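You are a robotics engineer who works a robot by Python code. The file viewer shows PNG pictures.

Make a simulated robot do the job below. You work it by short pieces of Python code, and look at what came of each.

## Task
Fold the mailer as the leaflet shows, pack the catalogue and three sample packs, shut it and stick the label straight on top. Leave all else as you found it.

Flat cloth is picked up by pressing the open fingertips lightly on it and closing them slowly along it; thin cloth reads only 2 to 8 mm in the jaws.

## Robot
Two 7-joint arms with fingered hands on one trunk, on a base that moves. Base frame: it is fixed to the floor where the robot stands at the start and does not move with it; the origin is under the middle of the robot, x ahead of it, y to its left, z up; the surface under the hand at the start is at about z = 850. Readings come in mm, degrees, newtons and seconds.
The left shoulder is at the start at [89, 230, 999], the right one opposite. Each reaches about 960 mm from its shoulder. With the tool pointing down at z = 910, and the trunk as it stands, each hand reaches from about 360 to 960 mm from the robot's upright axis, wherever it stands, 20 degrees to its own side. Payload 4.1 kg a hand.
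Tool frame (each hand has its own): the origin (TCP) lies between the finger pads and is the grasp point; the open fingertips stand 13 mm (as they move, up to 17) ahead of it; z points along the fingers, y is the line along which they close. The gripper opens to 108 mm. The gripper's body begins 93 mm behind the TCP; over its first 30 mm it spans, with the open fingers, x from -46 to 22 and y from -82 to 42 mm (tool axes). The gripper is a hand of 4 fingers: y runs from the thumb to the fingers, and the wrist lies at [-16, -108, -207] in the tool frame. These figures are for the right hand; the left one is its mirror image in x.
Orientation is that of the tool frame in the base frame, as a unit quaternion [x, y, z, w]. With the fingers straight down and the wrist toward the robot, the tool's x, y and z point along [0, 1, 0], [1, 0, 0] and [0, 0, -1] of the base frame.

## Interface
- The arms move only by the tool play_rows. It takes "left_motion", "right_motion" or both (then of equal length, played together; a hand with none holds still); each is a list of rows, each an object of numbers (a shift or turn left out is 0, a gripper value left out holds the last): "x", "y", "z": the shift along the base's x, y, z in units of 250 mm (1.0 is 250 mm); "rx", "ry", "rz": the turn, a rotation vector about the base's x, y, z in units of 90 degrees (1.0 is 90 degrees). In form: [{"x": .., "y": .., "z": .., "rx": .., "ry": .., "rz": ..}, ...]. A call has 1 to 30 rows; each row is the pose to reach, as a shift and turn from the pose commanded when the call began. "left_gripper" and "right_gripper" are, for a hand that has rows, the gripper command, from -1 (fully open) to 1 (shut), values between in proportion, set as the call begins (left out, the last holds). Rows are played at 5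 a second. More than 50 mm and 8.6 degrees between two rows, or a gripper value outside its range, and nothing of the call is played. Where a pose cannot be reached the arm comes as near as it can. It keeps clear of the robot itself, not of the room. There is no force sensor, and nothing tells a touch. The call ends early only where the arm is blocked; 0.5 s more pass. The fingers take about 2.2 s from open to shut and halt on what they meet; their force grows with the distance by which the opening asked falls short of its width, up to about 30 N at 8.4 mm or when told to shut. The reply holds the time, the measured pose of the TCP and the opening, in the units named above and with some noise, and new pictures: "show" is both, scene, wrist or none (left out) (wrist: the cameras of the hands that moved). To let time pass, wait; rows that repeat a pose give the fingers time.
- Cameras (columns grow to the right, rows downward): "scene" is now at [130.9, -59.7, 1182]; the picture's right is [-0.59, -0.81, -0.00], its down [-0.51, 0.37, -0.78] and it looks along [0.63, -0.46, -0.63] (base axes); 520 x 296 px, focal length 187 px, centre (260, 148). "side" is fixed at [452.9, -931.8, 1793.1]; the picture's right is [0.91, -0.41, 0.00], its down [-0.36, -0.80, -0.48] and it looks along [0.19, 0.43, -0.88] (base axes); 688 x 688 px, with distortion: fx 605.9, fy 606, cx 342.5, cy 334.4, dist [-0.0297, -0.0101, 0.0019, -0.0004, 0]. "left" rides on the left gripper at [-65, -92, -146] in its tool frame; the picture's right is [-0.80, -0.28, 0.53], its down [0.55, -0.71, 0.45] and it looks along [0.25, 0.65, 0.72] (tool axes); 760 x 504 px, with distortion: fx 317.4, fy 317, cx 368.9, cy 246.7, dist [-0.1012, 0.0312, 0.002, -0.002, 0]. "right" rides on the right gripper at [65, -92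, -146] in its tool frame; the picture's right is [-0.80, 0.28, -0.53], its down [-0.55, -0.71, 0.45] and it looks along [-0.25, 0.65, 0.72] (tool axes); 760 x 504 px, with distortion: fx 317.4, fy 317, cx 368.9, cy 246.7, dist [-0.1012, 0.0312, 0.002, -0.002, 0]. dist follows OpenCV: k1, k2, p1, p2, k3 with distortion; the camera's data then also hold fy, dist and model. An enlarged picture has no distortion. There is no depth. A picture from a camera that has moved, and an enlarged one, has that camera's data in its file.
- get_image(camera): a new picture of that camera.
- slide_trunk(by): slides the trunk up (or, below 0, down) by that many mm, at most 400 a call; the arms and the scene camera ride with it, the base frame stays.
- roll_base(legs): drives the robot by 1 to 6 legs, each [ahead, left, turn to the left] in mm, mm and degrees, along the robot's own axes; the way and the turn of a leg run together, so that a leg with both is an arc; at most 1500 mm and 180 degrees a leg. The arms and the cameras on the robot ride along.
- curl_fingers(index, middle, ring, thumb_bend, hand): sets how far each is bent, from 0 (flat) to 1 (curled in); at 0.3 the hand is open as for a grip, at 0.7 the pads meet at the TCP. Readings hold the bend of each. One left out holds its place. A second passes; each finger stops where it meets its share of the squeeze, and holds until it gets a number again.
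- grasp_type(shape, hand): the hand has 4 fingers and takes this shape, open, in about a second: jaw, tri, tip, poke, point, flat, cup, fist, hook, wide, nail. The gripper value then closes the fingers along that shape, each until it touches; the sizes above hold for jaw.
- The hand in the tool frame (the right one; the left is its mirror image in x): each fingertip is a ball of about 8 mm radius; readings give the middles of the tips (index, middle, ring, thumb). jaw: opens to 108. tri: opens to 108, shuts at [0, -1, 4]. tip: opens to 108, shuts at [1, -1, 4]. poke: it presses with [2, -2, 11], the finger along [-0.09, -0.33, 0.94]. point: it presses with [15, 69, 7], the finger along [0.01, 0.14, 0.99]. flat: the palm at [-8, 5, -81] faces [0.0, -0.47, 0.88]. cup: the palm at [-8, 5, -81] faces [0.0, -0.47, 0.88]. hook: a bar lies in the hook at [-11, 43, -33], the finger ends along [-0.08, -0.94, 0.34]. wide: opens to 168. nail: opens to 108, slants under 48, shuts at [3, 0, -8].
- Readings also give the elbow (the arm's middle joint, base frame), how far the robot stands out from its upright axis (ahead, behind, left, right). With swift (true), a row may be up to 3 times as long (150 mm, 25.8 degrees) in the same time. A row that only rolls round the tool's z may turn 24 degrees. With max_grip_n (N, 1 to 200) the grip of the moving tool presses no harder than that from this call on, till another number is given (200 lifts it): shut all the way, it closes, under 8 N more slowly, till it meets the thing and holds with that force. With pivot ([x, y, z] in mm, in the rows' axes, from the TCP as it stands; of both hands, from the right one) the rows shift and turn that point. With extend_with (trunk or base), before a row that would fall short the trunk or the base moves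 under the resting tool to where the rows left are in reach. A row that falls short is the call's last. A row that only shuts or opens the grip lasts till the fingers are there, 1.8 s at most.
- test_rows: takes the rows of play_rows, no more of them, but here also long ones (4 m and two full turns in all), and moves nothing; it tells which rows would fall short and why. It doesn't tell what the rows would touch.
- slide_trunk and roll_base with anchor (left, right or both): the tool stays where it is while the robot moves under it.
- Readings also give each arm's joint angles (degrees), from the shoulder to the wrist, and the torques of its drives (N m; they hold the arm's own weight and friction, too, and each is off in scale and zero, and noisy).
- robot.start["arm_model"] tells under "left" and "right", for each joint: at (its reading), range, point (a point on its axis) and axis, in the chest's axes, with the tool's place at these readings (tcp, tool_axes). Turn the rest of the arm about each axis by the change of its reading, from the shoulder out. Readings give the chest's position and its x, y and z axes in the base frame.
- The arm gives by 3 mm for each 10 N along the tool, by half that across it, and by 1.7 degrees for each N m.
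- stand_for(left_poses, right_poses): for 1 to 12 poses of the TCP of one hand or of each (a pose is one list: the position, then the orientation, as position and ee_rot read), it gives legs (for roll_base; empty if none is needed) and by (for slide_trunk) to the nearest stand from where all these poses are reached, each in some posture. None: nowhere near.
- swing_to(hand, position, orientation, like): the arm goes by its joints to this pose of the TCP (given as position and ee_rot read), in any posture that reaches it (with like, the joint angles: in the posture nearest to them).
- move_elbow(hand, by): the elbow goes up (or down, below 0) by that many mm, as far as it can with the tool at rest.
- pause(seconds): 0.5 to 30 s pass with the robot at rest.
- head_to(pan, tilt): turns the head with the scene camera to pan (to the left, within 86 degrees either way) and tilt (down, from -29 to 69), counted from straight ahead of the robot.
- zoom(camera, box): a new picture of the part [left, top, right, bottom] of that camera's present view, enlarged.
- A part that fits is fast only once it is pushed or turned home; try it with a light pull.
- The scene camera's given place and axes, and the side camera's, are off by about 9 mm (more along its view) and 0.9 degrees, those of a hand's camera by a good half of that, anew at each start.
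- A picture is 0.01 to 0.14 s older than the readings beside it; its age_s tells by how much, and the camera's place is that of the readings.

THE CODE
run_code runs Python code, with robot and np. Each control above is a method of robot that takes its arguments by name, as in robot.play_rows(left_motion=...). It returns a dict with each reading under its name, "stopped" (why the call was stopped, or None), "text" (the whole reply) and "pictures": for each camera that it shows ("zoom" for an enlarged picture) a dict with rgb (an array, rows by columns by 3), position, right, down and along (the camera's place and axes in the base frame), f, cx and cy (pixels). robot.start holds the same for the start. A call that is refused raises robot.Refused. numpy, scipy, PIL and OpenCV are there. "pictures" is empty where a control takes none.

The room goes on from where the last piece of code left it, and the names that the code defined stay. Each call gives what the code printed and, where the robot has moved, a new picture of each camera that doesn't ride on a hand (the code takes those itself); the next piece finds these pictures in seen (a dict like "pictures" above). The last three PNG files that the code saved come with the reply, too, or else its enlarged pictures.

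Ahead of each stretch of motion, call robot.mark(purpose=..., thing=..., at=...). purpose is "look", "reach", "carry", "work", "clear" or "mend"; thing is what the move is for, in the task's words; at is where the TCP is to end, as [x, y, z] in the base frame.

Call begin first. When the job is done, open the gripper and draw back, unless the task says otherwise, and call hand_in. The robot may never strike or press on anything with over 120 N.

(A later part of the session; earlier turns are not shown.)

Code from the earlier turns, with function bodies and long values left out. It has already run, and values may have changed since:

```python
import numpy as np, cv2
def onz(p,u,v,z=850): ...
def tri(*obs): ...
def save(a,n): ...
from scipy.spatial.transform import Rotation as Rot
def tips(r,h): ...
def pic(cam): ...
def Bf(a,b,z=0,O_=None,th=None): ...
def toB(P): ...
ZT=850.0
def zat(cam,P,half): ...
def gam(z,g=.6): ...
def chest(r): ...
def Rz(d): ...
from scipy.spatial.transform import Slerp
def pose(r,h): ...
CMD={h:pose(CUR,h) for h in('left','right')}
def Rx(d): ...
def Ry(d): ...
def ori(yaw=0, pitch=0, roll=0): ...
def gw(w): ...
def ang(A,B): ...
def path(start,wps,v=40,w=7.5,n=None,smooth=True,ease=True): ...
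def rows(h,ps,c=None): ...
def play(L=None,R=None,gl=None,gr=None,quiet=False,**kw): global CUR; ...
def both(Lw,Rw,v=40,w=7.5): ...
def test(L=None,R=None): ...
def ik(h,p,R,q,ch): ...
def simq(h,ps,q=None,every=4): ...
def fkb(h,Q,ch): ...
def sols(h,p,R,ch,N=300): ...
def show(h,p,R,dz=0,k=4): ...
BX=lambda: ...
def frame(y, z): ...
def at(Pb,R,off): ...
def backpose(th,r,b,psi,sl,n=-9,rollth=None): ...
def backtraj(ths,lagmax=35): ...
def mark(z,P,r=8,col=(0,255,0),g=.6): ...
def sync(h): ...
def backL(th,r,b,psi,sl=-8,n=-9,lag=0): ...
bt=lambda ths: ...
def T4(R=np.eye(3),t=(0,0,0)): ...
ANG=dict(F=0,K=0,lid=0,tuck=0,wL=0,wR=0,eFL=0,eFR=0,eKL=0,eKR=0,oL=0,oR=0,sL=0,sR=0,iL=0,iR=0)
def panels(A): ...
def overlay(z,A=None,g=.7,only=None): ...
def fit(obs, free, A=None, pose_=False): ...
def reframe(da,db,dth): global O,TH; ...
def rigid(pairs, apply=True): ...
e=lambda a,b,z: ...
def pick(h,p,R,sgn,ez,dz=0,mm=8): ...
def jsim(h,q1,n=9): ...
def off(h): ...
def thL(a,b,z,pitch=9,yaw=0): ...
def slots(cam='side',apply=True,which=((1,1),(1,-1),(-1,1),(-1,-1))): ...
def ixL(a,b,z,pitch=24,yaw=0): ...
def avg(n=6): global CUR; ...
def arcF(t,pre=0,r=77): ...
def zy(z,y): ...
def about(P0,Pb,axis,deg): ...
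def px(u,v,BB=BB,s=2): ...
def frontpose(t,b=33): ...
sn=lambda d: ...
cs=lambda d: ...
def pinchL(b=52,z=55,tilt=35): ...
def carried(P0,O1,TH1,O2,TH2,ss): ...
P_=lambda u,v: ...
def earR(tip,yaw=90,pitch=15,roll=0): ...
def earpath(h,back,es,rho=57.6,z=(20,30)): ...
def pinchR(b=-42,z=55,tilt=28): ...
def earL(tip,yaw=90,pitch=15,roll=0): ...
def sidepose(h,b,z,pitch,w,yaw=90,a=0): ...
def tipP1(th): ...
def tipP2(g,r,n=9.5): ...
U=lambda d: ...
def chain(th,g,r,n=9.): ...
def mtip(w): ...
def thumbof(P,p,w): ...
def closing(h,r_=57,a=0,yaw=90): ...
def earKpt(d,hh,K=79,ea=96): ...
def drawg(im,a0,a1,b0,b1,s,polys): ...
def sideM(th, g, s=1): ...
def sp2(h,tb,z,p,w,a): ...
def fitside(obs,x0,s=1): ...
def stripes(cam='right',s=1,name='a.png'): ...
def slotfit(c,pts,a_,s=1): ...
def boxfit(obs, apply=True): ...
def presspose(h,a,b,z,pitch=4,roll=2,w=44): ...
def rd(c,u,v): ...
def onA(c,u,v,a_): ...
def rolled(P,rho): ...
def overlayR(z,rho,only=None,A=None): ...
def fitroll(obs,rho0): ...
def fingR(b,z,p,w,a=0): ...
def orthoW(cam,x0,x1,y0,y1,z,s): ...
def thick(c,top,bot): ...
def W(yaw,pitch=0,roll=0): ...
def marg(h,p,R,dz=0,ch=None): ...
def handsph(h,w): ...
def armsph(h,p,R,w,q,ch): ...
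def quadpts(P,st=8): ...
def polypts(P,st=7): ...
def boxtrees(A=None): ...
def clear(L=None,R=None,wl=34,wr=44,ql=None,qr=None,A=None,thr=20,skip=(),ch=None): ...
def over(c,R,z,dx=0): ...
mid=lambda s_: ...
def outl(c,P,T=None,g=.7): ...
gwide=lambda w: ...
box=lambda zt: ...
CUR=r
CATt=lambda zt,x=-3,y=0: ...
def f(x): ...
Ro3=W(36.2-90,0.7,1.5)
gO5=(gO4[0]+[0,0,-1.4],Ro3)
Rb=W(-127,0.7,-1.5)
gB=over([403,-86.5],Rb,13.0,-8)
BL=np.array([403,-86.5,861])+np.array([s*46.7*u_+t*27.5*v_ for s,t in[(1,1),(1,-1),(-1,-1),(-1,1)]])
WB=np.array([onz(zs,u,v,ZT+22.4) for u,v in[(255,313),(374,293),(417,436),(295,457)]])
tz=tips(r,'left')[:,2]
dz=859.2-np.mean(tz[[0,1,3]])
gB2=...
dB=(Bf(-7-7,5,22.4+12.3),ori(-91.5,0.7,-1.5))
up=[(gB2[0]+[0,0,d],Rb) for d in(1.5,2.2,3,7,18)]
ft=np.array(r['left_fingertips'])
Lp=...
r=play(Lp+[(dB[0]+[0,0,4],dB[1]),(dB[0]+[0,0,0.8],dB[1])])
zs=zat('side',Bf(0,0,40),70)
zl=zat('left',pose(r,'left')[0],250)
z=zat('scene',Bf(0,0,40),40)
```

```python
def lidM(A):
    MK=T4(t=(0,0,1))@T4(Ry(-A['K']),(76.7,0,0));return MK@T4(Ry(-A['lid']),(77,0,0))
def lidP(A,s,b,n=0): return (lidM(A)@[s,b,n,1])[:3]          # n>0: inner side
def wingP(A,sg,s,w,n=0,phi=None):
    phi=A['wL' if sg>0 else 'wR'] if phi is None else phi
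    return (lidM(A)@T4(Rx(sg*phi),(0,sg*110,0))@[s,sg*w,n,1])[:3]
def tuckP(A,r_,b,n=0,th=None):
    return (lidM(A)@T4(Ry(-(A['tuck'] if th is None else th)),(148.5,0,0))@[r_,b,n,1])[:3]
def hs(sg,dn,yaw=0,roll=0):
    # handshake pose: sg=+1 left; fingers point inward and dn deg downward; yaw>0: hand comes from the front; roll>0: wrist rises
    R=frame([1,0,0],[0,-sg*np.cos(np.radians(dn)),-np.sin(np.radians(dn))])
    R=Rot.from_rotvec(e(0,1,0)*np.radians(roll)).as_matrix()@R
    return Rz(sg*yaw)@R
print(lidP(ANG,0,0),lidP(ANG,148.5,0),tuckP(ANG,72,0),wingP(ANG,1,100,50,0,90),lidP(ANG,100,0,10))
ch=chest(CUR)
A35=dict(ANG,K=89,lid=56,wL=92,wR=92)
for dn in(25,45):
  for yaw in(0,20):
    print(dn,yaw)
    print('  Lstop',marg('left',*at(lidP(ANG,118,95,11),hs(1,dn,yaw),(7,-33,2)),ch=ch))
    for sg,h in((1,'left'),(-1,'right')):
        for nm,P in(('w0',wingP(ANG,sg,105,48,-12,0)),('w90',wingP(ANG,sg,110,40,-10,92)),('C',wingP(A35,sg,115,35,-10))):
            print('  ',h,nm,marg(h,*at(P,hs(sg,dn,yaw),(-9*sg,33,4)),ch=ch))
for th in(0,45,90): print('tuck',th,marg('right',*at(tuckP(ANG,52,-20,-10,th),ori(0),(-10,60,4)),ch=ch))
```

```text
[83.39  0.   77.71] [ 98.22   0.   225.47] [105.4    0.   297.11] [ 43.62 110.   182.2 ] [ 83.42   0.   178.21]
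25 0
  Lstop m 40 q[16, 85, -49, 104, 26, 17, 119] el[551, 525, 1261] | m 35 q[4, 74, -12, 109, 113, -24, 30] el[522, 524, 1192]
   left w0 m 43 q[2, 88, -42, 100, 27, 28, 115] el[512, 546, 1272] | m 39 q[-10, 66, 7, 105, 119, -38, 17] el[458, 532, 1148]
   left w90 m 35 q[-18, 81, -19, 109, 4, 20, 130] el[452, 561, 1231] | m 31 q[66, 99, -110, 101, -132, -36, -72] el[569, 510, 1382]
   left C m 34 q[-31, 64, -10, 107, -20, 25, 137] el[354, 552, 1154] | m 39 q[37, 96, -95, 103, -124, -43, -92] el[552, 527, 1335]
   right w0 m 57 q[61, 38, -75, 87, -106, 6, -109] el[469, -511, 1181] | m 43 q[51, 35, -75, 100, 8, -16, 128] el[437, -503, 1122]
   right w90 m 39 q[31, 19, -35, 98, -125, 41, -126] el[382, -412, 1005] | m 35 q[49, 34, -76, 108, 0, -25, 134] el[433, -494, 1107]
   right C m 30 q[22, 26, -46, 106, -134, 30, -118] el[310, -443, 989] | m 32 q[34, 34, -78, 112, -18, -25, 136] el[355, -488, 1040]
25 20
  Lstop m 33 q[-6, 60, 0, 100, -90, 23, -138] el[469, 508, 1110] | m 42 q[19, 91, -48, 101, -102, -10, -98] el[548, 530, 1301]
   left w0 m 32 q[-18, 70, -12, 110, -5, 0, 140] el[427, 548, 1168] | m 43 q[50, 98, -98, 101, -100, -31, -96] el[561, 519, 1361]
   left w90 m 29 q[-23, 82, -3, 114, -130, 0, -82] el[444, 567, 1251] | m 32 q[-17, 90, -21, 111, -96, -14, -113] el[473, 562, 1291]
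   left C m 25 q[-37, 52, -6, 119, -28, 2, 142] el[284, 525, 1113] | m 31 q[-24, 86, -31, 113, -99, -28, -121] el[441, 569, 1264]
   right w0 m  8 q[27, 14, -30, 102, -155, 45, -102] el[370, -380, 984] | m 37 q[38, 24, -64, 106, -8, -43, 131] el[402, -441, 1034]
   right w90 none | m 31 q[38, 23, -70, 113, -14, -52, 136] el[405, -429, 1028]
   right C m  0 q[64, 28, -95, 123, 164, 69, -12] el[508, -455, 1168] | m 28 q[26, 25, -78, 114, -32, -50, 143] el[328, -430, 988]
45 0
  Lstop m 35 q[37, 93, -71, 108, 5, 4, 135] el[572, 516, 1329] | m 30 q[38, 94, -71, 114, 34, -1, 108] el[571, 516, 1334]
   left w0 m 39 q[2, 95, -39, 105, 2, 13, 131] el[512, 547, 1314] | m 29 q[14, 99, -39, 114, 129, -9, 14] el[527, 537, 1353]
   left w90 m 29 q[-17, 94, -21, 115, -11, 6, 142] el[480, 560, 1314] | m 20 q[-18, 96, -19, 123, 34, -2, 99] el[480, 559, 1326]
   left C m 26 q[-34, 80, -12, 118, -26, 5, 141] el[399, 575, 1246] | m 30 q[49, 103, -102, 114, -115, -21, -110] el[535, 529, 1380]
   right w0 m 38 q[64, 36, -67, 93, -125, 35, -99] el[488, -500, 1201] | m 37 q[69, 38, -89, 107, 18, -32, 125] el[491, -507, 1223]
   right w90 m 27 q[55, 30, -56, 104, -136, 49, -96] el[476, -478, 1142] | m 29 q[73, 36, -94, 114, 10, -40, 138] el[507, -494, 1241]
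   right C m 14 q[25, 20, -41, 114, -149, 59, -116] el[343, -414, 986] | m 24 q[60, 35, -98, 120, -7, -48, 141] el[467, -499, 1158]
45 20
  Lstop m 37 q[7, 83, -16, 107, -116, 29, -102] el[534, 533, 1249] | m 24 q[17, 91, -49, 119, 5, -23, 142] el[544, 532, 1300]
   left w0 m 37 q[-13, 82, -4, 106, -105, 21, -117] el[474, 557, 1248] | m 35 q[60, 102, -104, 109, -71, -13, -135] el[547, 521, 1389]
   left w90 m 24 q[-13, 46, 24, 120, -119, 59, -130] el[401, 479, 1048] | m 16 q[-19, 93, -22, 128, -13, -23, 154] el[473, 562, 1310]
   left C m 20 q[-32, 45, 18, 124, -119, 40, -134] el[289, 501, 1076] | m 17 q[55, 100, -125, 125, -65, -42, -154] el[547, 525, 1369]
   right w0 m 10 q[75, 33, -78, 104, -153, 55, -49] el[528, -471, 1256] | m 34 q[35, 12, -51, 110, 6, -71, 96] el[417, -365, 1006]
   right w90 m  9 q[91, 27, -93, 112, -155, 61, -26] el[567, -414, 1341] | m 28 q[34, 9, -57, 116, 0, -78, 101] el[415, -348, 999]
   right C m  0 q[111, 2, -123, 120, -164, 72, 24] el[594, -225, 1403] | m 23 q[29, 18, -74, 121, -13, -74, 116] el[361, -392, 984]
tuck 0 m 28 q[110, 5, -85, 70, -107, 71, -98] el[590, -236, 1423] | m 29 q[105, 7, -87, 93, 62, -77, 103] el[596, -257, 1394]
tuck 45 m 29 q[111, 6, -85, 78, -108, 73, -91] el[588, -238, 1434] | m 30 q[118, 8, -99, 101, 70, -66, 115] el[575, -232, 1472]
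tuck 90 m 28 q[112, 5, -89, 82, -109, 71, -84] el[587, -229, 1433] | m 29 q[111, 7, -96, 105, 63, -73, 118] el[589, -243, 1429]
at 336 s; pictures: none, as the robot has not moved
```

```python
Rst=hs(1,28,8);TB=(6.5,-33,2.5)
stop=at(lidP(ANG,118,93,10.5),Rst,TB)
hov=(stop[0]+e(-22,112,8),Rst)
print(toB(stop[0]),toB(hov[0]))
clear([stop],None,wl=50,thr=12)
p0,R0=CMD['left']
Lp1=[(p0+[0,0,0.5],R0)]*2+path((p0+[0,0,.5],R0),[(p0+[0,0,30],R0),(Bf(-16,12,104),R0)],v=28)
mid=lambda t:Slerp([0,1],Rot.from_matrix([R0,Rst]))(t).as_matrix()
Lp2=path(Lp1[-1],[(Bf(-20,90,135),mid(.2)),(Bf(5,200,175),mid(.65)),(Bf(55,222,198),mid(.92)),hov],v=40,w=8)
dO=(Bf(-6,13,33.4+12.0),ori(-1.5,0.7,1.5));RRb=dO[1]
up=[(gO5[0]+[0,0,d],Ro3) for d in(2,5,14)]
Rp=up+path(up[-1],[(Bf(45,-420,60),ori(-40,.7,1.5)),(Bf(0,-190,118),ori(-15,.7,1.5)),(Bf(-5,-40,112),RRb),(Bf(-6,13,80),RRb),(dO[0]+[0,0,12],RRb)],v=38)
print(len(Lp1),len(Lp2),len(Rp))
q=clear(Lp1,None,wl=106,thr=8,skip=('floor',))
q=clear(Lp2,Rp,wl=lambda i:max(50,106-10*i),wr=52,thr=14,skip=('floor',),ql=q['left']);simq('left',Lp1+Lp2,every=3)
test(Lp1+Lp2,[gO5]*len(Lp1)+Rp)
```

```text
[117.52  96.76 203.08] [ 95.52 208.76 211.08]
0 l15-lid 0; l16-wL 10
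q {'left': [4, 80, -32, 104, -4, 7, 145], 'right': [63, 44, -95, 99, 31, -76, 123]}
5 17 21
q {'left': [28, 71, -43, 101, -74, 57, 119], 'right': [63, 44, -95, 99, 31, -76, 123]}
0 r5-table 2
1 r5-table 5
2 r5-table 14
q {'left': [-12, 81, -16, 94, -7, 25, 148], 'right': [78, -5, -98, 86, 35, -80, 112]}
left 2 [ 26  67 -45  97 -77  55 116] e 0 elbB [-214.  352.  321.] wrB [ 11. 115. 263.]
left 5 [ 24  74 -40 101 -69  56 117] e 0 elbB [-234.  378.  357.] wrB [  6. 152. 312.]
left 8 [ 10  80 -31  98 -52  53 114] e 0 elbB [-288.  409.  380.] wrB [ -6. 245. 313.]
left 11 [ -4  83 -21  94 -35  51 114] e 0 elbB [-334.  425.  390.] wrB [-25. 330. 304.]
left 14 [-14  82 -14  91 -23  48 120] e 0 elbB [-366.  431.  389.] wrB [-48. 389. 291.]
left 17 [-19  81 -10  92 -14  40 131] e 0 elbB [-384.  433.  386.] wrB [-64. 407. 284.]
left 20 [-17  81 -12  93  -9  30 143] e 0 elbB [-376.  432.  385.] wrB [-55. 399. 288.]
left 21 [-12  81 -16  94  -7  25 148] e 0 elbB [-359.  429.  386.] wrB [-38. 382. 294.]
every row is in reach
left fingertips at the last pose, as now bent (base frame): [[945.0, 263.0, 1066.0], [945.0, 273.0, 1051.0], [945.0, 285.0, 1037.0], [839.0, 273.0, 1054.0]]
right fingertips at the last pose, as now bent (base frame): [[797.0, 98.0, 903.0], [795.0, 79.0, 903.0], [792.0, 62.0, 907.0], [730.0, 97.0, 903.0]]
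at 336 s; pictures: scene, side
```

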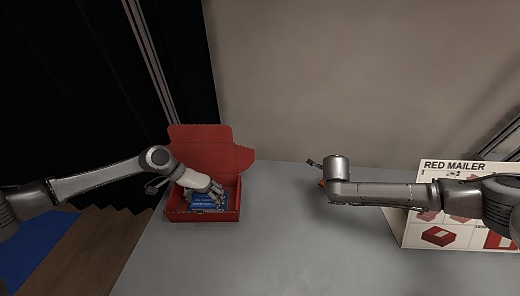

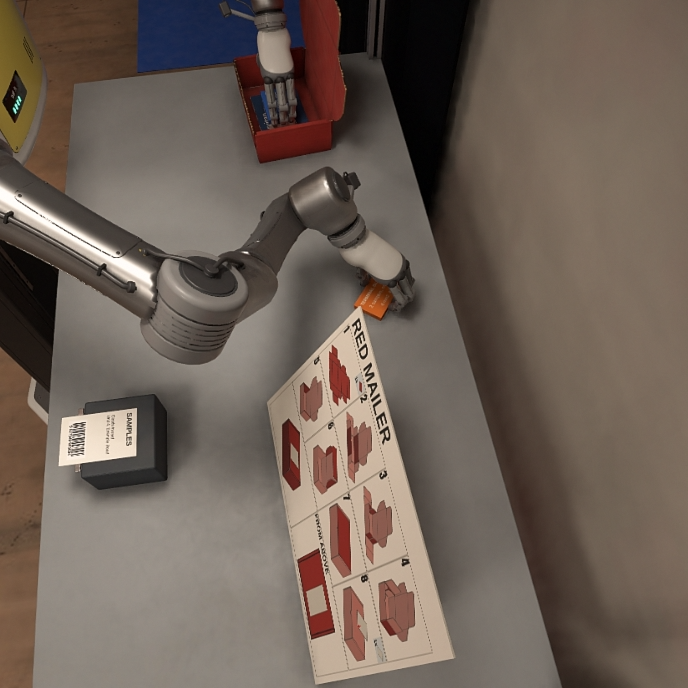

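```python
Rst=hs(1,25,3)
stop=at(lidP(ANG,118,94,10.5),Rst,TB);hov=(stop[0]+e(-18,110,8),Rst)
clear([stop],None,wl=50,thr=14)
Lp2=path(Lp1[-1],[(Bf(-20,90,135),mid(.2)),(Bf(5,200,175),mid(.65)),(Bf(58,220,198),mid(.92)),hov],v=40,w=8)
clear(Lp2,Rp,wl=lambda i:max(50,106-10*i),wr=52,thr=14,skip=('floor',),ql=[28,71,-43,101,-74,57,119])
robot.mark(purpose='clear',thing='blue sample pack',at=Lp1[-1][0].tolist())
r=play([Lp1[0]]+Lp1,gl=gw(107),quiet=True)
zs=zat('side',Bf(0,0,40),70);save(gam(zs,.7),'c.png')
robot.mark(purpose='carry',thing='orange sample pack',at=dO[0].tolist())
r=play(Lp2,Rp,gl=gw(50));print(r['right_fingertips'],r['left_fingertips'])
zs=zat('side',Bf(0,0,40),70);save(mark(zs,tips(r,'right')),'a.png')
zr=zat('right',pose(r,'right')[0],250);save(gam(zr,.7),'b.png')
```

```text
0 l15-lid 1; l18-wL 8
q {'left': [7, 79, -35, 100, -1, 16, 142], 'right': [63, 44, -95, 99, 31, -76, 123]}
0 r5-table 2
1 r5-table 5
2 r5-table 14
q {'left': [-6, 80, -20, 88, -7, 34, 147], 'right': [78, -5, -98, 86, 35, -80, 112]}
left err [-0.61  0.96 -1.6 ] 0.2
t 344.4 stopped None
left [897.0, 268.1, 1060.9] B [ 99.84 204.68 210.9 ] w 50.1 jaw q [-6.6, 79.9, -19.5, 88.1, -7.1, 33.6, 146.8] elb [485.9, 542.7, 1223.8]
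right [766.1, 93.6, 904.9] B [-5.17 13.47 54.9 ] w 49.3 wide q [77.2, -5.6, -97.8, 86.1, 34.1, -80.2, 112.0] elb [576.4, -233.3, 1194.2]
left joints allow a turn about the tool's z of: [100.0, -30.0]|right joints allow a turn about the tool's z of: [40.0, -140.0]
left err [ 0.14 -0.57 -0.22] 0.1
right err [ 0.83  0.47 -2.5 ] 0.3
[[8.3, 31.5, 3.7], [-9.8, 32.1, 3.8], [-25.9, 31.2, 0.2], [-2.8, -35.2, 3.0]] [[-8.7, 31.8, 4.0], [8.2, 33.4, 3.9], [27.6, 32.7, 1.8], [2.9, -33.4, 3.1]]
at 344 s; pictures: scene, side, c.png, a.png, b.png
```

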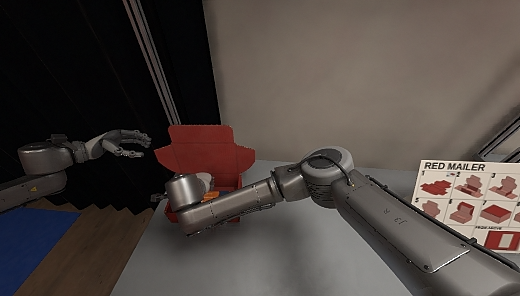

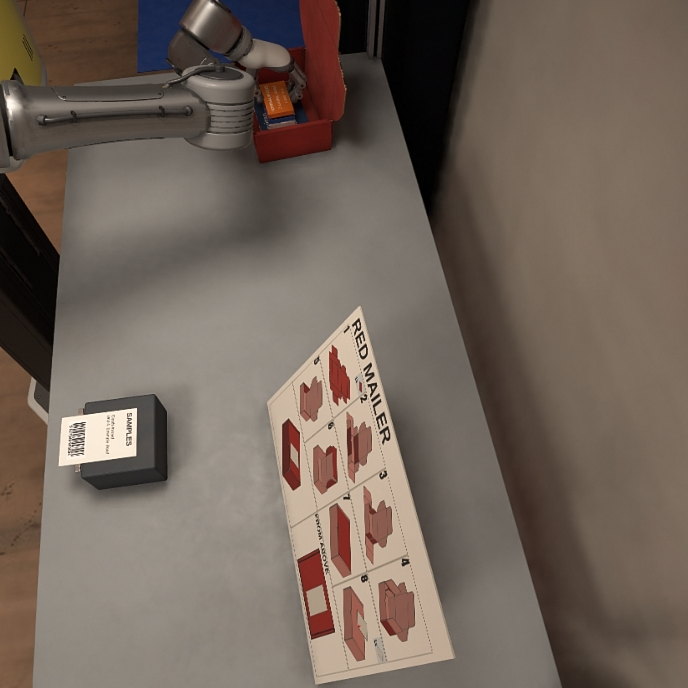

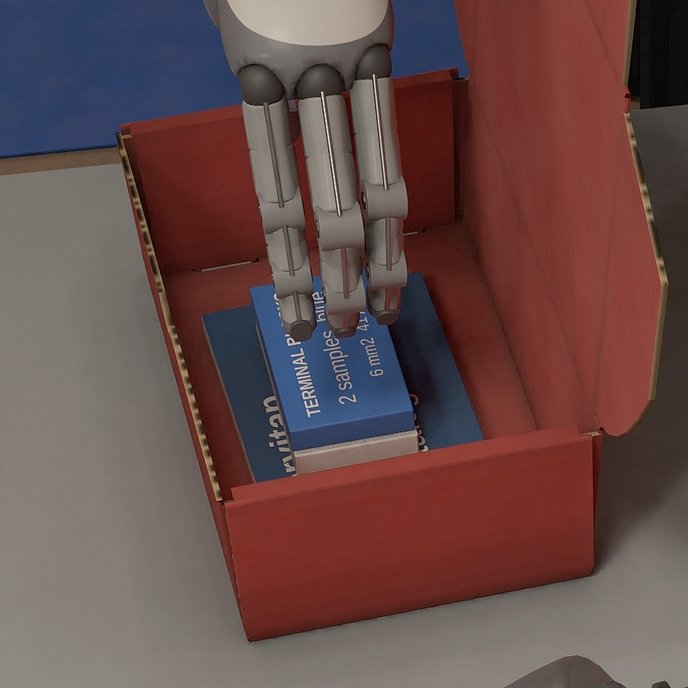

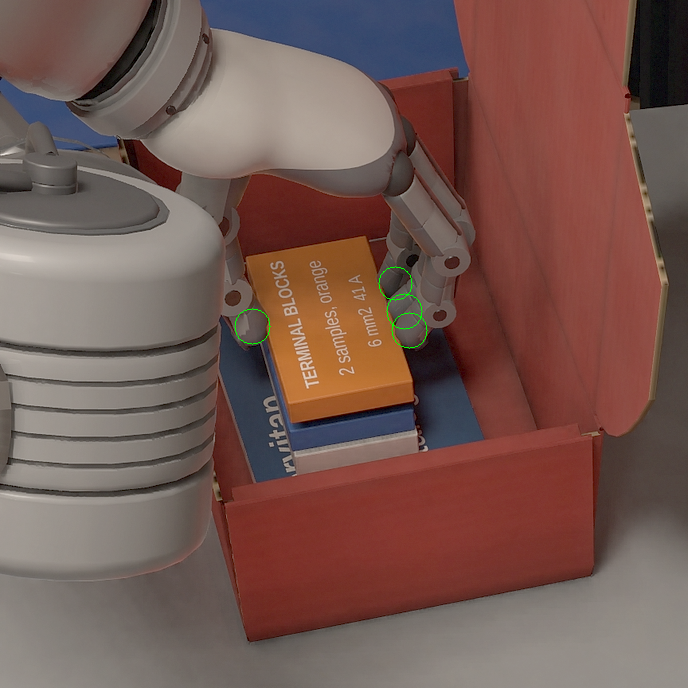

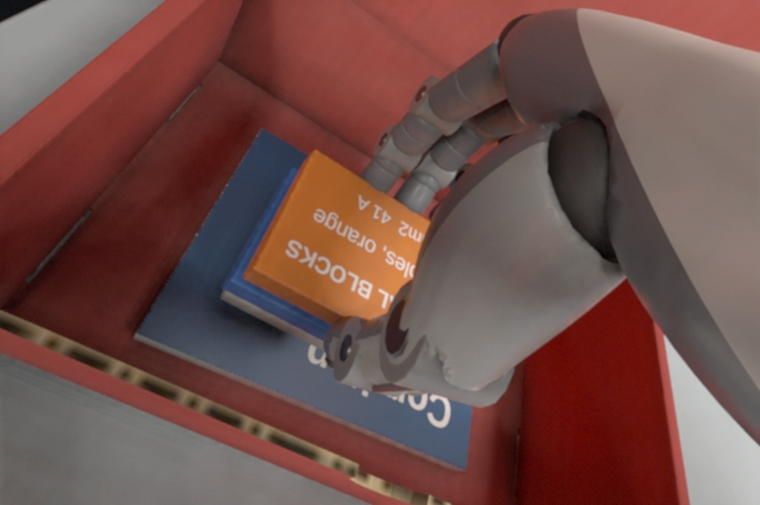

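```python
dO2=(dO[0]+e(-2,0,2.6),RRb)
r=play(None,[(dO2[0]+[0,0,3],RRb),dO2]);
z1=zat('scene',Bf(90,0,190),65);save(overlay(z1,only=['lid','tuck','wL','wR']),'a.png')
z2=zat('side',Bf(90,-60,190),75);save(overlay(z2,only=['lid','tuck','wL','wR']),'b.png')
z3=pic('left');save(overlay(z3,only=['lid','tuck','wL','wR','oL']),'c.png')
```

```text
t 345.3 stopped None
left [897.2, 269.0, 1061.4] B [ 99.91 205.6  211.4 ] w 50.1 jaw q [-6.7, 79.9, -19.5, 88.2, -7.1, 33.6, 146.7] elb [485.9, 542.7, 1223.8]
right [763.9, 93.4, 898.5] B [-7.32 12.97 48.5 ] w 49.3 wide q [76.6, -6.0, -98.4, 85.4, 33.5, -79.9, 112.3] elb [573.8, -233.5, 1189.3]
right joints allow a turn about the tool's z of: [30.0, -140.0]
right err [ 0.68 -0.03  0.5 ] 0.4
at 345 s; pictures: scene, side, a.png, b.png, c.png
```

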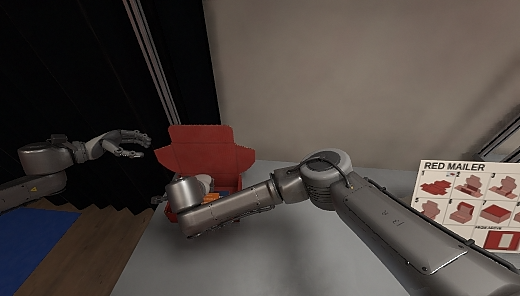

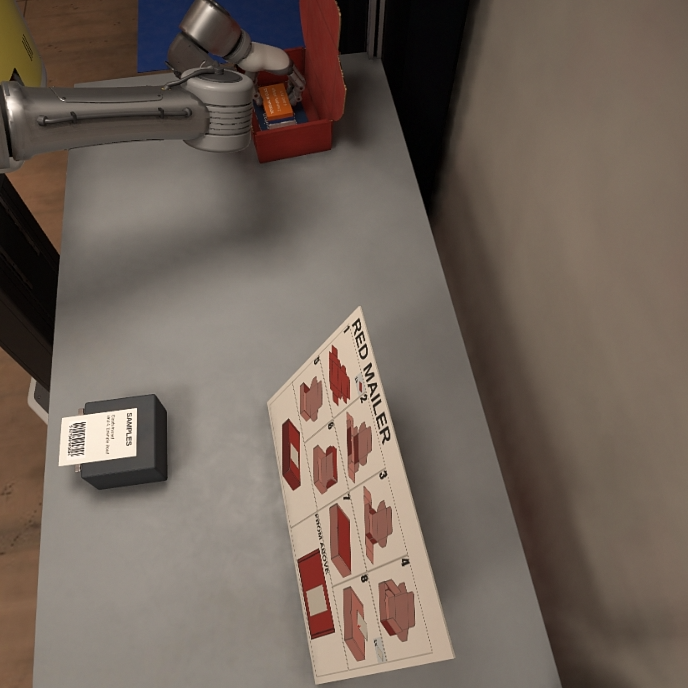

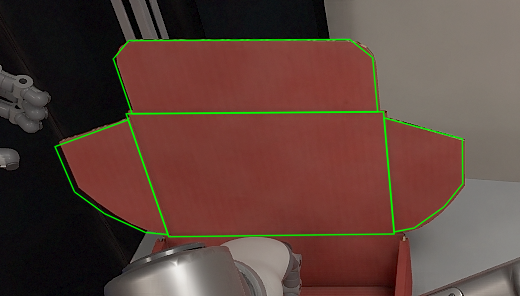

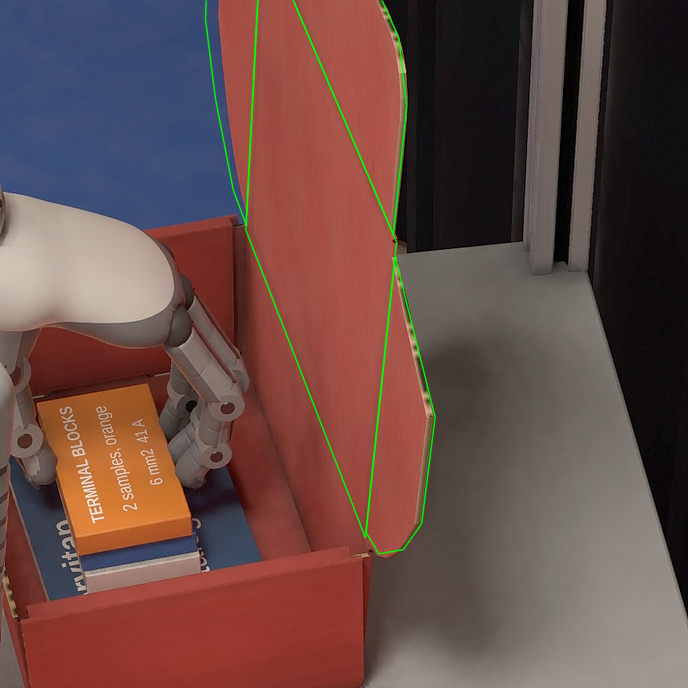

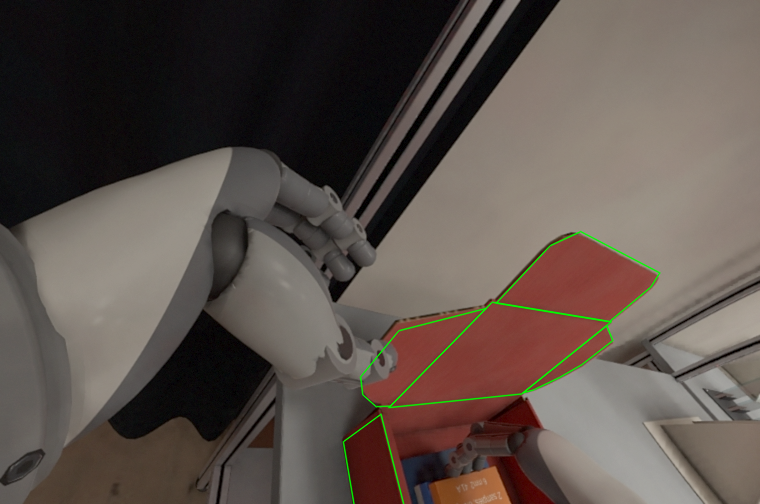

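```python
ANG['wL']=0.5
RT=ori(0,0,0);MF=np.array([-10,43,4.])
def tuckpose(th,r_,b=45,n=-9.6,A=None): return at(tuckP(A or ANG,r_,b,n,th),RT,MF)
pre=tuckpose(0,58,n=-15)
p0=dO2[0]+[0,0,-1.8]
Rp1=[(p0,RRb)]*2+path((p0,RRb),[(p0+[0,0,30],RRb),(Bf(-7,15,110),RRb)],v=30)
Rp2=path(Rp1[-1],[(Bf(-5,30,230),RT),(Bf(20,48,318),RT),(pre[0]+[0,0,40],RT),pre],v=36)
stop=at(lidP(ANG,118,94,11),Rst,(3,-33.4,3))
Lp=path(CMD['left'],[(stop[0]+e(-13,35,3),Rst),(stop[0]+e(-7,3,0),Rst),stop],n=len(Rp2))
print(toB(pre[0]),toB(stop[0]))
q=clear(Lp,Rp2,wl=50,wr=70,thr=12,skip=('floor',));test([CMD['left']]*len(Rp1)+Lp,Rp1+Rp2)
F=[tuckpose(th,58-14*th/85) for th in np.linspace(0,85,8)]
for i in(3,7): clear([stop],[F[i]],wl=50,wr=70,A=dict(ANG,tuck=85*i/7),thr=14,ql=q['left'],qr=q['right'])
```

```text
[ 75.93  55.   285.68] [117.5  97.2 200.2]
7 l15-lid 10; l15-wL 10
8 l15-lid 8; l15-wL 11
9 l15-lid 0; l15-wL 8; r10-tuck 5
q {'left': [5, 76, -31, 97, -13, 18, 152], 'right': [98, -6, -76, 74, 54, -84, 90]}
every row is in reach
left fingertips at the last pose, as now bent (base frame): [[930.0, 149.0, 1057.0], [932.0, 156.0, 1040.0], [933.0, 167.0, 1024.0], [866.0, 161.0, 1046.0]]
right fingertips at the last pose, as now bent (base frame): [[884.0, 129.0, 1131.0], [882.0, 110.0, 1131.0], [880.0, 93.0, 1135.0], [817.0, 127.0, 1132.0]]
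0 l15-lid 0; l15-wL 8; r0-tuck 1
q {'left': [5, 76, -31, 97, -13, 18, 152], 'right': [97, -5, -76, 83, 53, -89, 96]}
0 l15-lid 0; l16-tuck 13; l15-wL 8; r0-tuck 0
q {'left': [5, 76, -31, 97, -13, 18, 152], 'right': [94, -5, -79, 87, 50, -90, 100]}
at 345 s; pictures: scene, side
```

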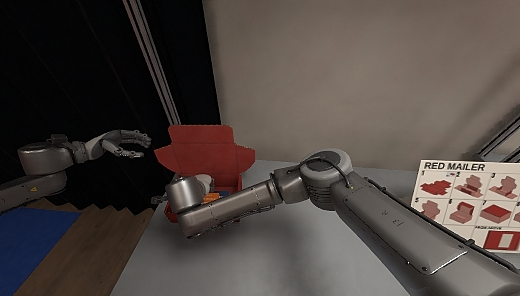

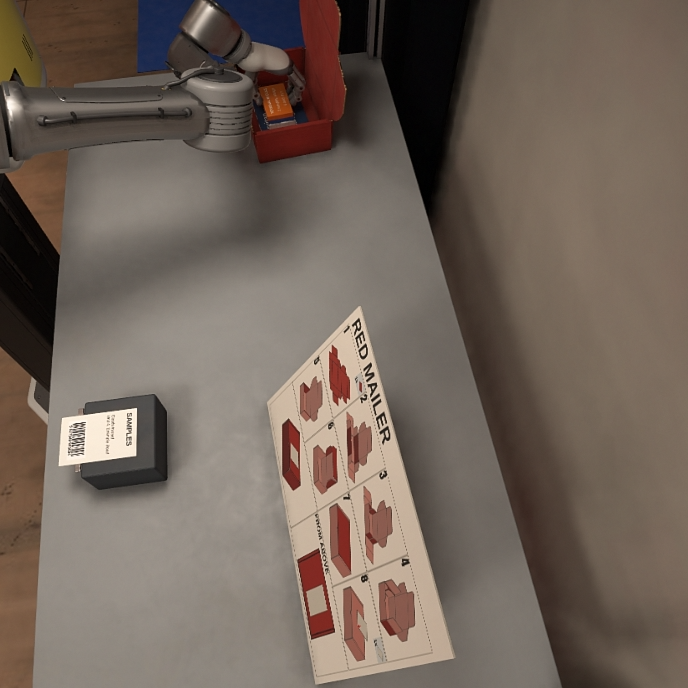

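```python
robot.mark(purpose='clear',thing='orange sample pack',at=Rp1[-1][0].tolist())
r=play(None,[(p0,RRb)],quiet=True)
r=play(None,Rp1,gr=gwide(70),quiet=True)
zs=zat('side',Bf(0,0,40),70);save(gam(zs,.7),'c.png')
Rlh=hs(1,25,1,5.75)
hold=at(lidP(ANG,120,90,0),Rlh,(0,0,4))
Rp2=path(Rp1[-1],[(Bf(-5,30,240),RT),(Bf(22,48,328),RT),(pre[0]+[0,0,46],RT),(pre[0]+[0,0,20],RT)],v=34)+[(pre[0]+[0,0,d],RT) for d in(8,0)]
Lp=path(CMD['left'],[(hold[0]+e(0,60,4),Rlh),hold],n=len(Rp2))
clear(Lp,Rp2,wl=30,wr=70,thr=6,skip=('floor',))
robot.mark(purpose='reach',thing='mailer tuck flap and lid',at=pre[0].tolist())
r=play(Lp,Rp2,gl=gw(30));print(toB(tips(r,'right')),toB(tips(r,'left')))
z1=zat('scene',Bf(90,0,190),75);save(overlay(z1,only=['lid','tuck','wL','wR']),'a.png')
z3=zat('left',hold[0],250);save(overlay(z3,only=['lid','tuck','wL','wR','oL']),'b.png')
```

```text
right err [0.36 0.12 1.8 ] 0.4
right err [1.3  0.82 0.1 ] 0.3
10 r0-tuck 5
11 r10-tuck 4
12 r10-tuck 5
q {'left': [6, 81, -34, 100, -12, 19, 157], 'right': [101, -5, -78, 75, 58, -82, 92]}
t 351.5 stopped None
left [877.1, 159.6, 1049.1] B [ 95.43  94.46 199.1 ] w 31.1 jaw q [5.2, 81.3, -34.3, 100.4, -8.9, 19.2, 153.7] elb [518.8, 531.8, 1231.6]
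right [851.7, 123.2, 1135.0] B [ 75.41  54.84 285.  ] w 70.3 wide q [113.0, -3.7, -91.8, 76.0, 71.4, -70.0, 99.6] elb [580.3, -179.5, 1413.3]
left joints allow a turn about the tool's z of: [130.0, -20.0]|right joints allow a turn about the tool's z of: [10.0, -100.0]
left err [-0.05  0.83  0.31] 0.3
right err [-0.52 -0.16 -0.68] 0.5
[[118.1   63.37 279.92]
 [118.03  44.87 281.42]
 [118.56  26.36 285.32]
 [ 32.38  50.71 282.08]] [[118.92  86.89 202.59]
 [117.23  94.92 186.11]
 [115.28 105.87 171.45]
 [ 72.8   91.12 198.46]]
at 351 s; pictures: scene, side, c.png, a.png, b.png
```

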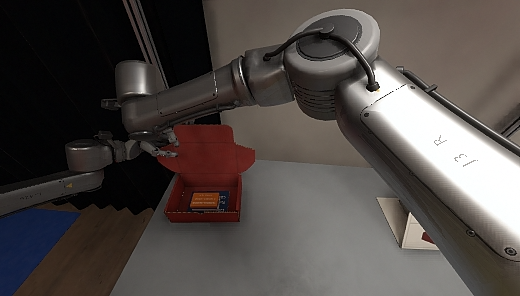

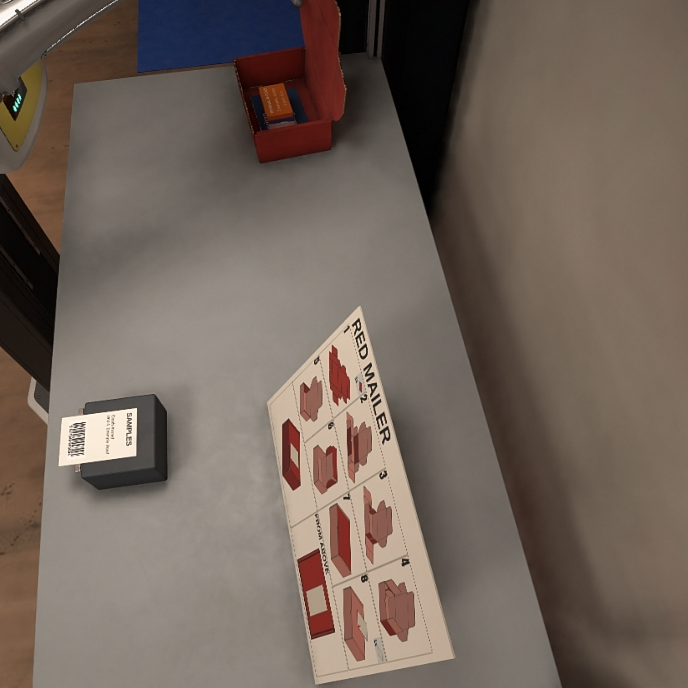

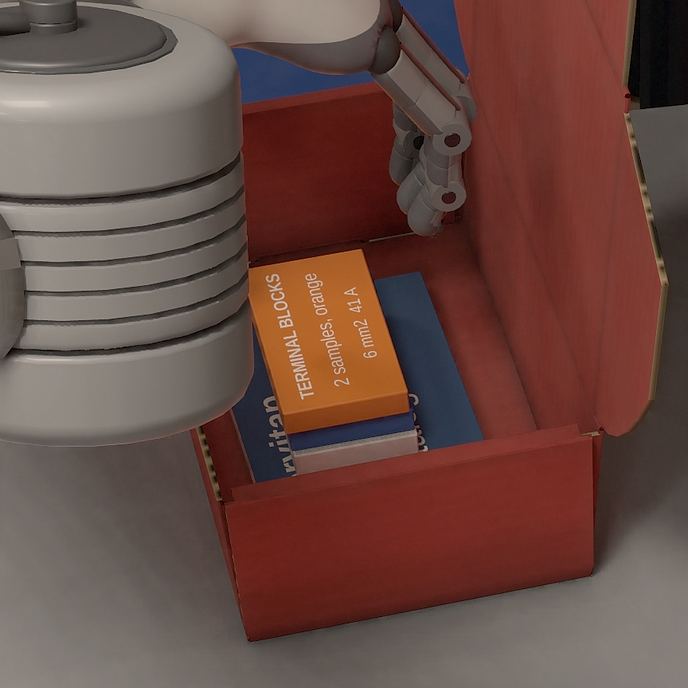

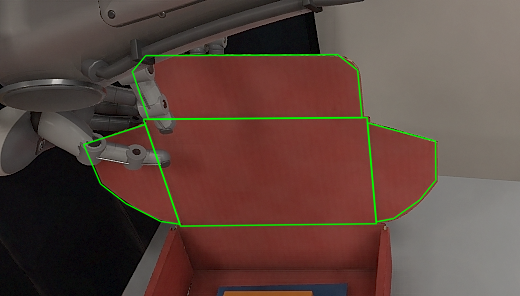

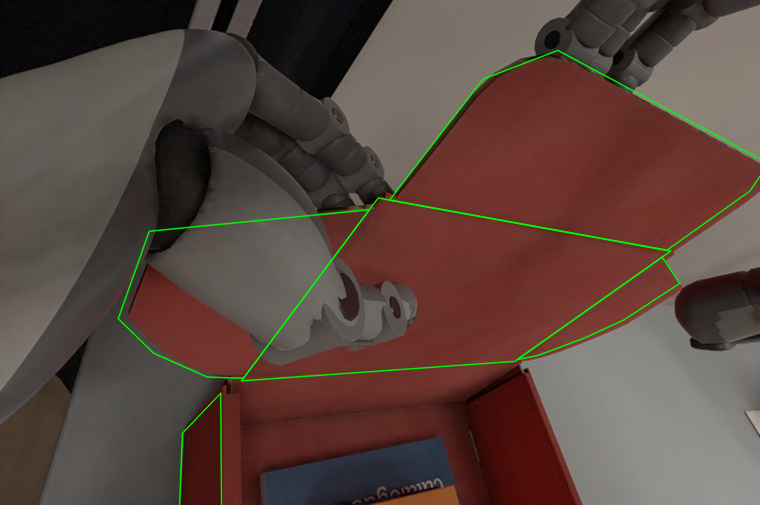

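```python
robot.mark(purpose='work',thing='mailer tuck flap',at=tuckpose(100,42)[0].tolist())
r=play([hold],gl=1,max_grip_n=9,quiet=True);print(r['left_fingertips'])
rr=lambda th:58-16*th/100
F=[tuckpose(th,rr(th)) for th in(0,9,20,32,44,55)]
r=play(None,F,quiet=True)
A1=dict(ANG,tuck=55)
z1=zat('scene',Bf(60,0,160),75);save(overlay(z1,A1,only=['lid','tuck','wL','wR','F']),'a.png')
z2=zat('side',Bf(60,-60,150),85);save(overlay(z2,A1,only=['lid','tuck','wL','wR','oR']),'b.png')
z3=zat('left',hold[0],300);save(overlay(z3,A1,only=['lid','tuck','wL','wR','oL']),'c.png')
```

```text
left err [0.12 1.05 0.11] 0.3
[[-9.2, 5.3, 4.8], [9.7, 7.5, 4.0], [27.5, 7.6, 0.7], [-1.0, -9.9, 4.3]]
right err [1.75 1.79 4.46] 1.1
at 355 s; pictures: scene, side, a.png, b.png, c.png
```

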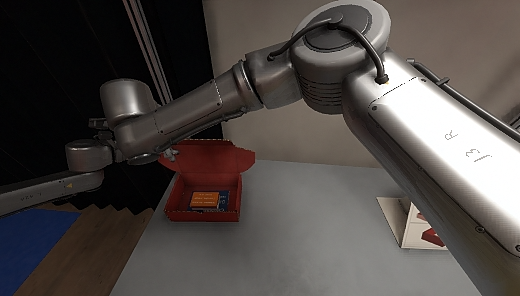

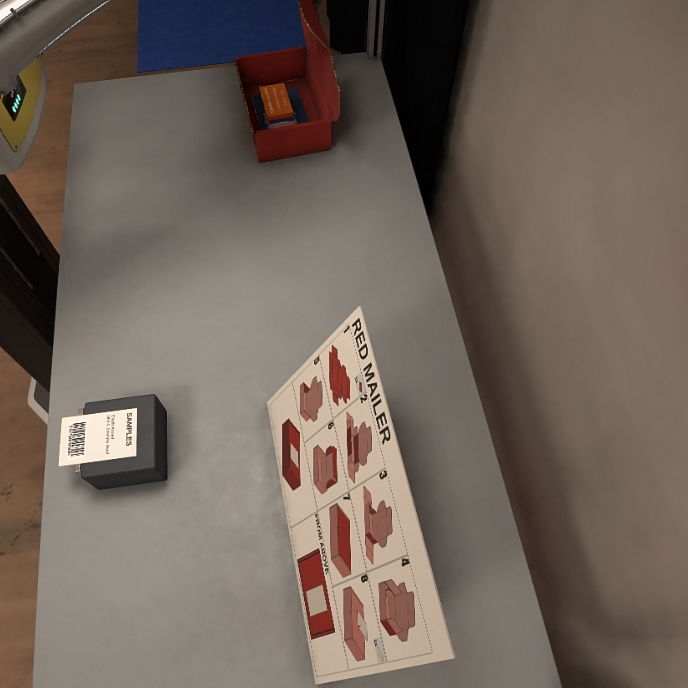

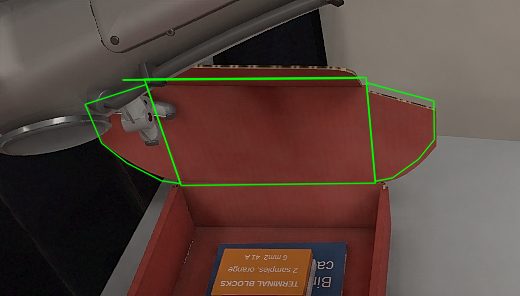

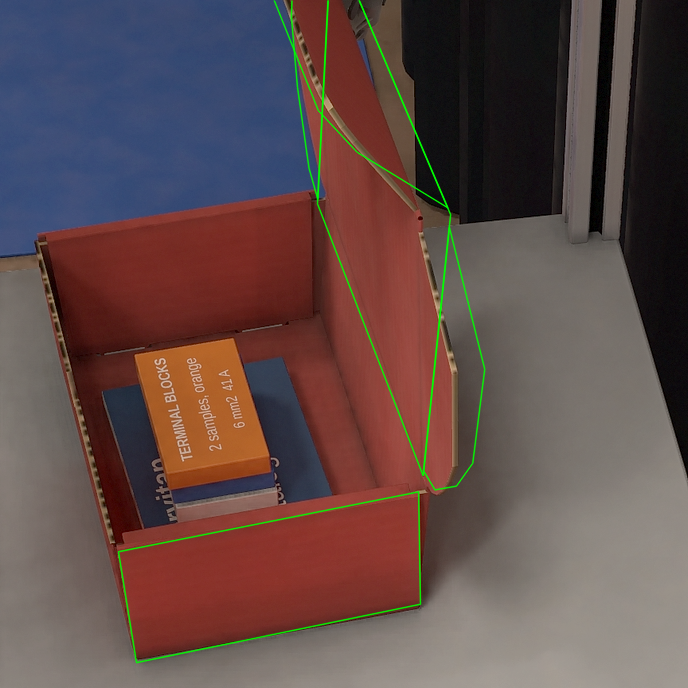

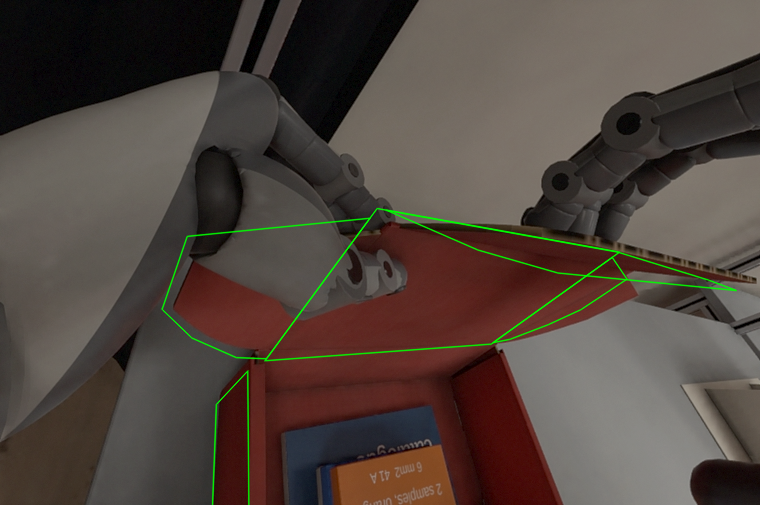

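```python
zA=zat('side',Bf(50,-105,240),40);save(gam(zA,.7),'a.png')
zB=zat('scene',Bf(60,0,230),55);save(gam(zB,.7),'b.png')
zC=zat('side',Bf(0,0,40),70);save(overlay(zC,only=['oL','oR','F','K']),'c.png')
print(toB(tips(CUR,'right')),toB(tips(CUR,'left')),CUR['right_fingertips'],CUR['left_fingertips'])
```

```text
[[ 69.39  65.52 269.65]
 [ 68.61  46.82 270.31]
 [ 68.69  28.92 274.19]
 [-17.04  52.67 269.77]] [[ 98.24  85.09 204.74]
 [ 98.84  92.89 188.6 ]
 [ 98.33 102.66 172.81]
 [ 82.86  87.74 198.54]] [[9.1, 43.3, 4.4], [-9.6, 42.7, 3.7], [-27.5, 43.0, -0.2], [-4.5, -43.0, 2.8]] [[-8.0, 3.1, 4.1], [9.8, 5.3, 3.7], [28.2, 6.4, 1.4], [0.1, -11.6, 4.7]]
at 355 s; pictures: a.png, b.png, c.png
```

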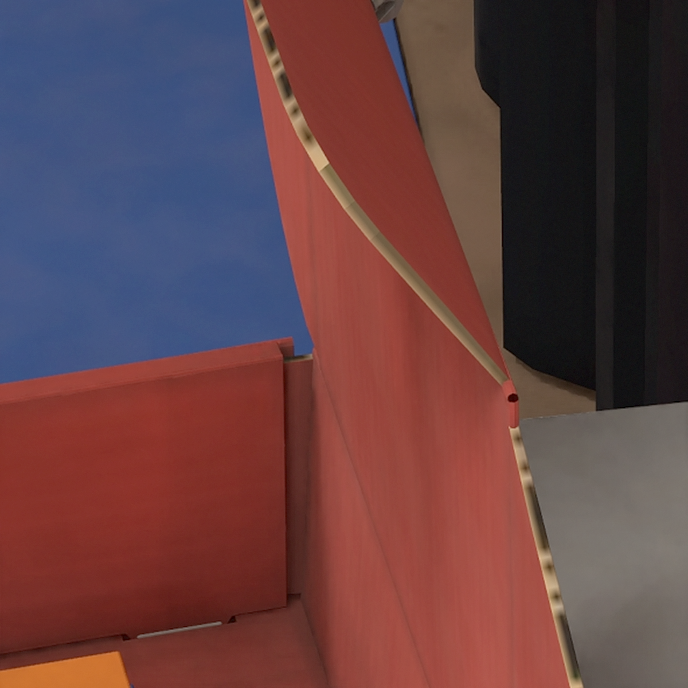

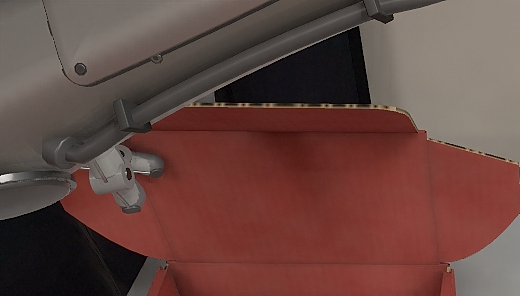

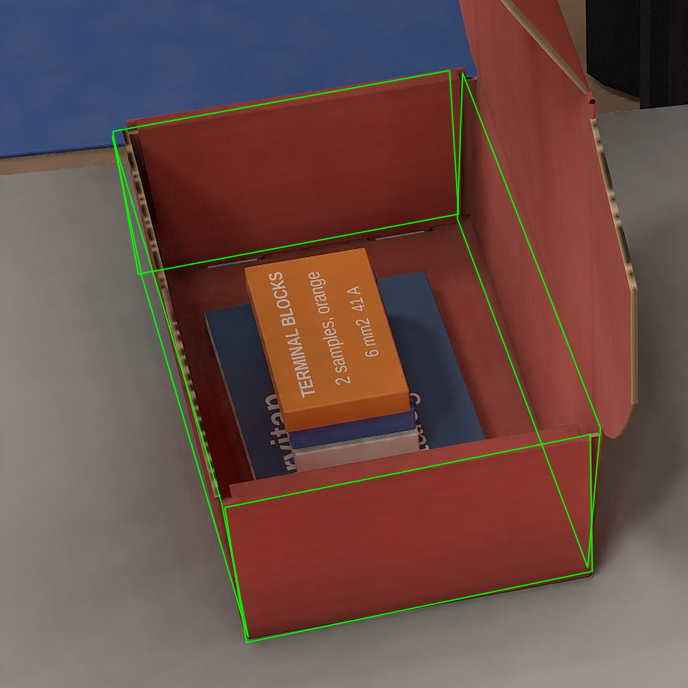

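```python
X,res=tri((zA,513,396),(zB,426,131));print(toB(X),res)
def arcp(c,psi,r_,b=45):
    t=np.radians(psi);return at((c[0]-r_*np.sin(t)+9.6*np.cos(t),b,c[1]+r_*np.cos(t)+9.6*np.sin(t)),RT,MF)
cr=(87,226)
print(toB(arcp(cr,35,47)[0]),toB(CMD['right'][0]))
F=[arcp(cr,ps,47-8*(ps-35)/60) for ps in(48,59,70,80,89,96)]
F=[(p+[0,0,-2],R) for p,R in F]
r=play(None,F,quiet=True)
print(toB(tips(CUR,'right')),toB(tips(CUR,'left')),CUR['left_fingertips'])
zA=zat('side',Bf(50,-105,200),60);save(gam(zA,.7),'a.png')
zB=zat('scene',Bf(60,0,200),55);save(gam(zB,.7),'b.png')
zC=zat('left',hold[0],300);save(gam(zC,.7),'c.png')
```

```text
[  82.78 -113.34  228.59] [0.7, 0.7]
[ 24.91  55.   274.01] [ 24.2   55.   268.84]
right err [0.3  1.69 2.82] 0.9
[[ 48.05  65.54 232.52]
 [ 44.45  47.16 232.25]
 [ 47.47  28.93 237.08]
 [-38.34  52.44 232.89]] [[ 99.58  85.45 205.14]
 [100.91  93.83 188.07]
 [ 99.04 103.85 172.43]
 [ 85.28  88.72 199.17]] [[-9.3, 3.6, 4.1], [9.5, 6.7, 3.6], [28.0, 6.5, 1.1], [-1.2, -10.0, 4.0]]
at 356 s; pictures: scene, side, a.png, b.png, c.png
```

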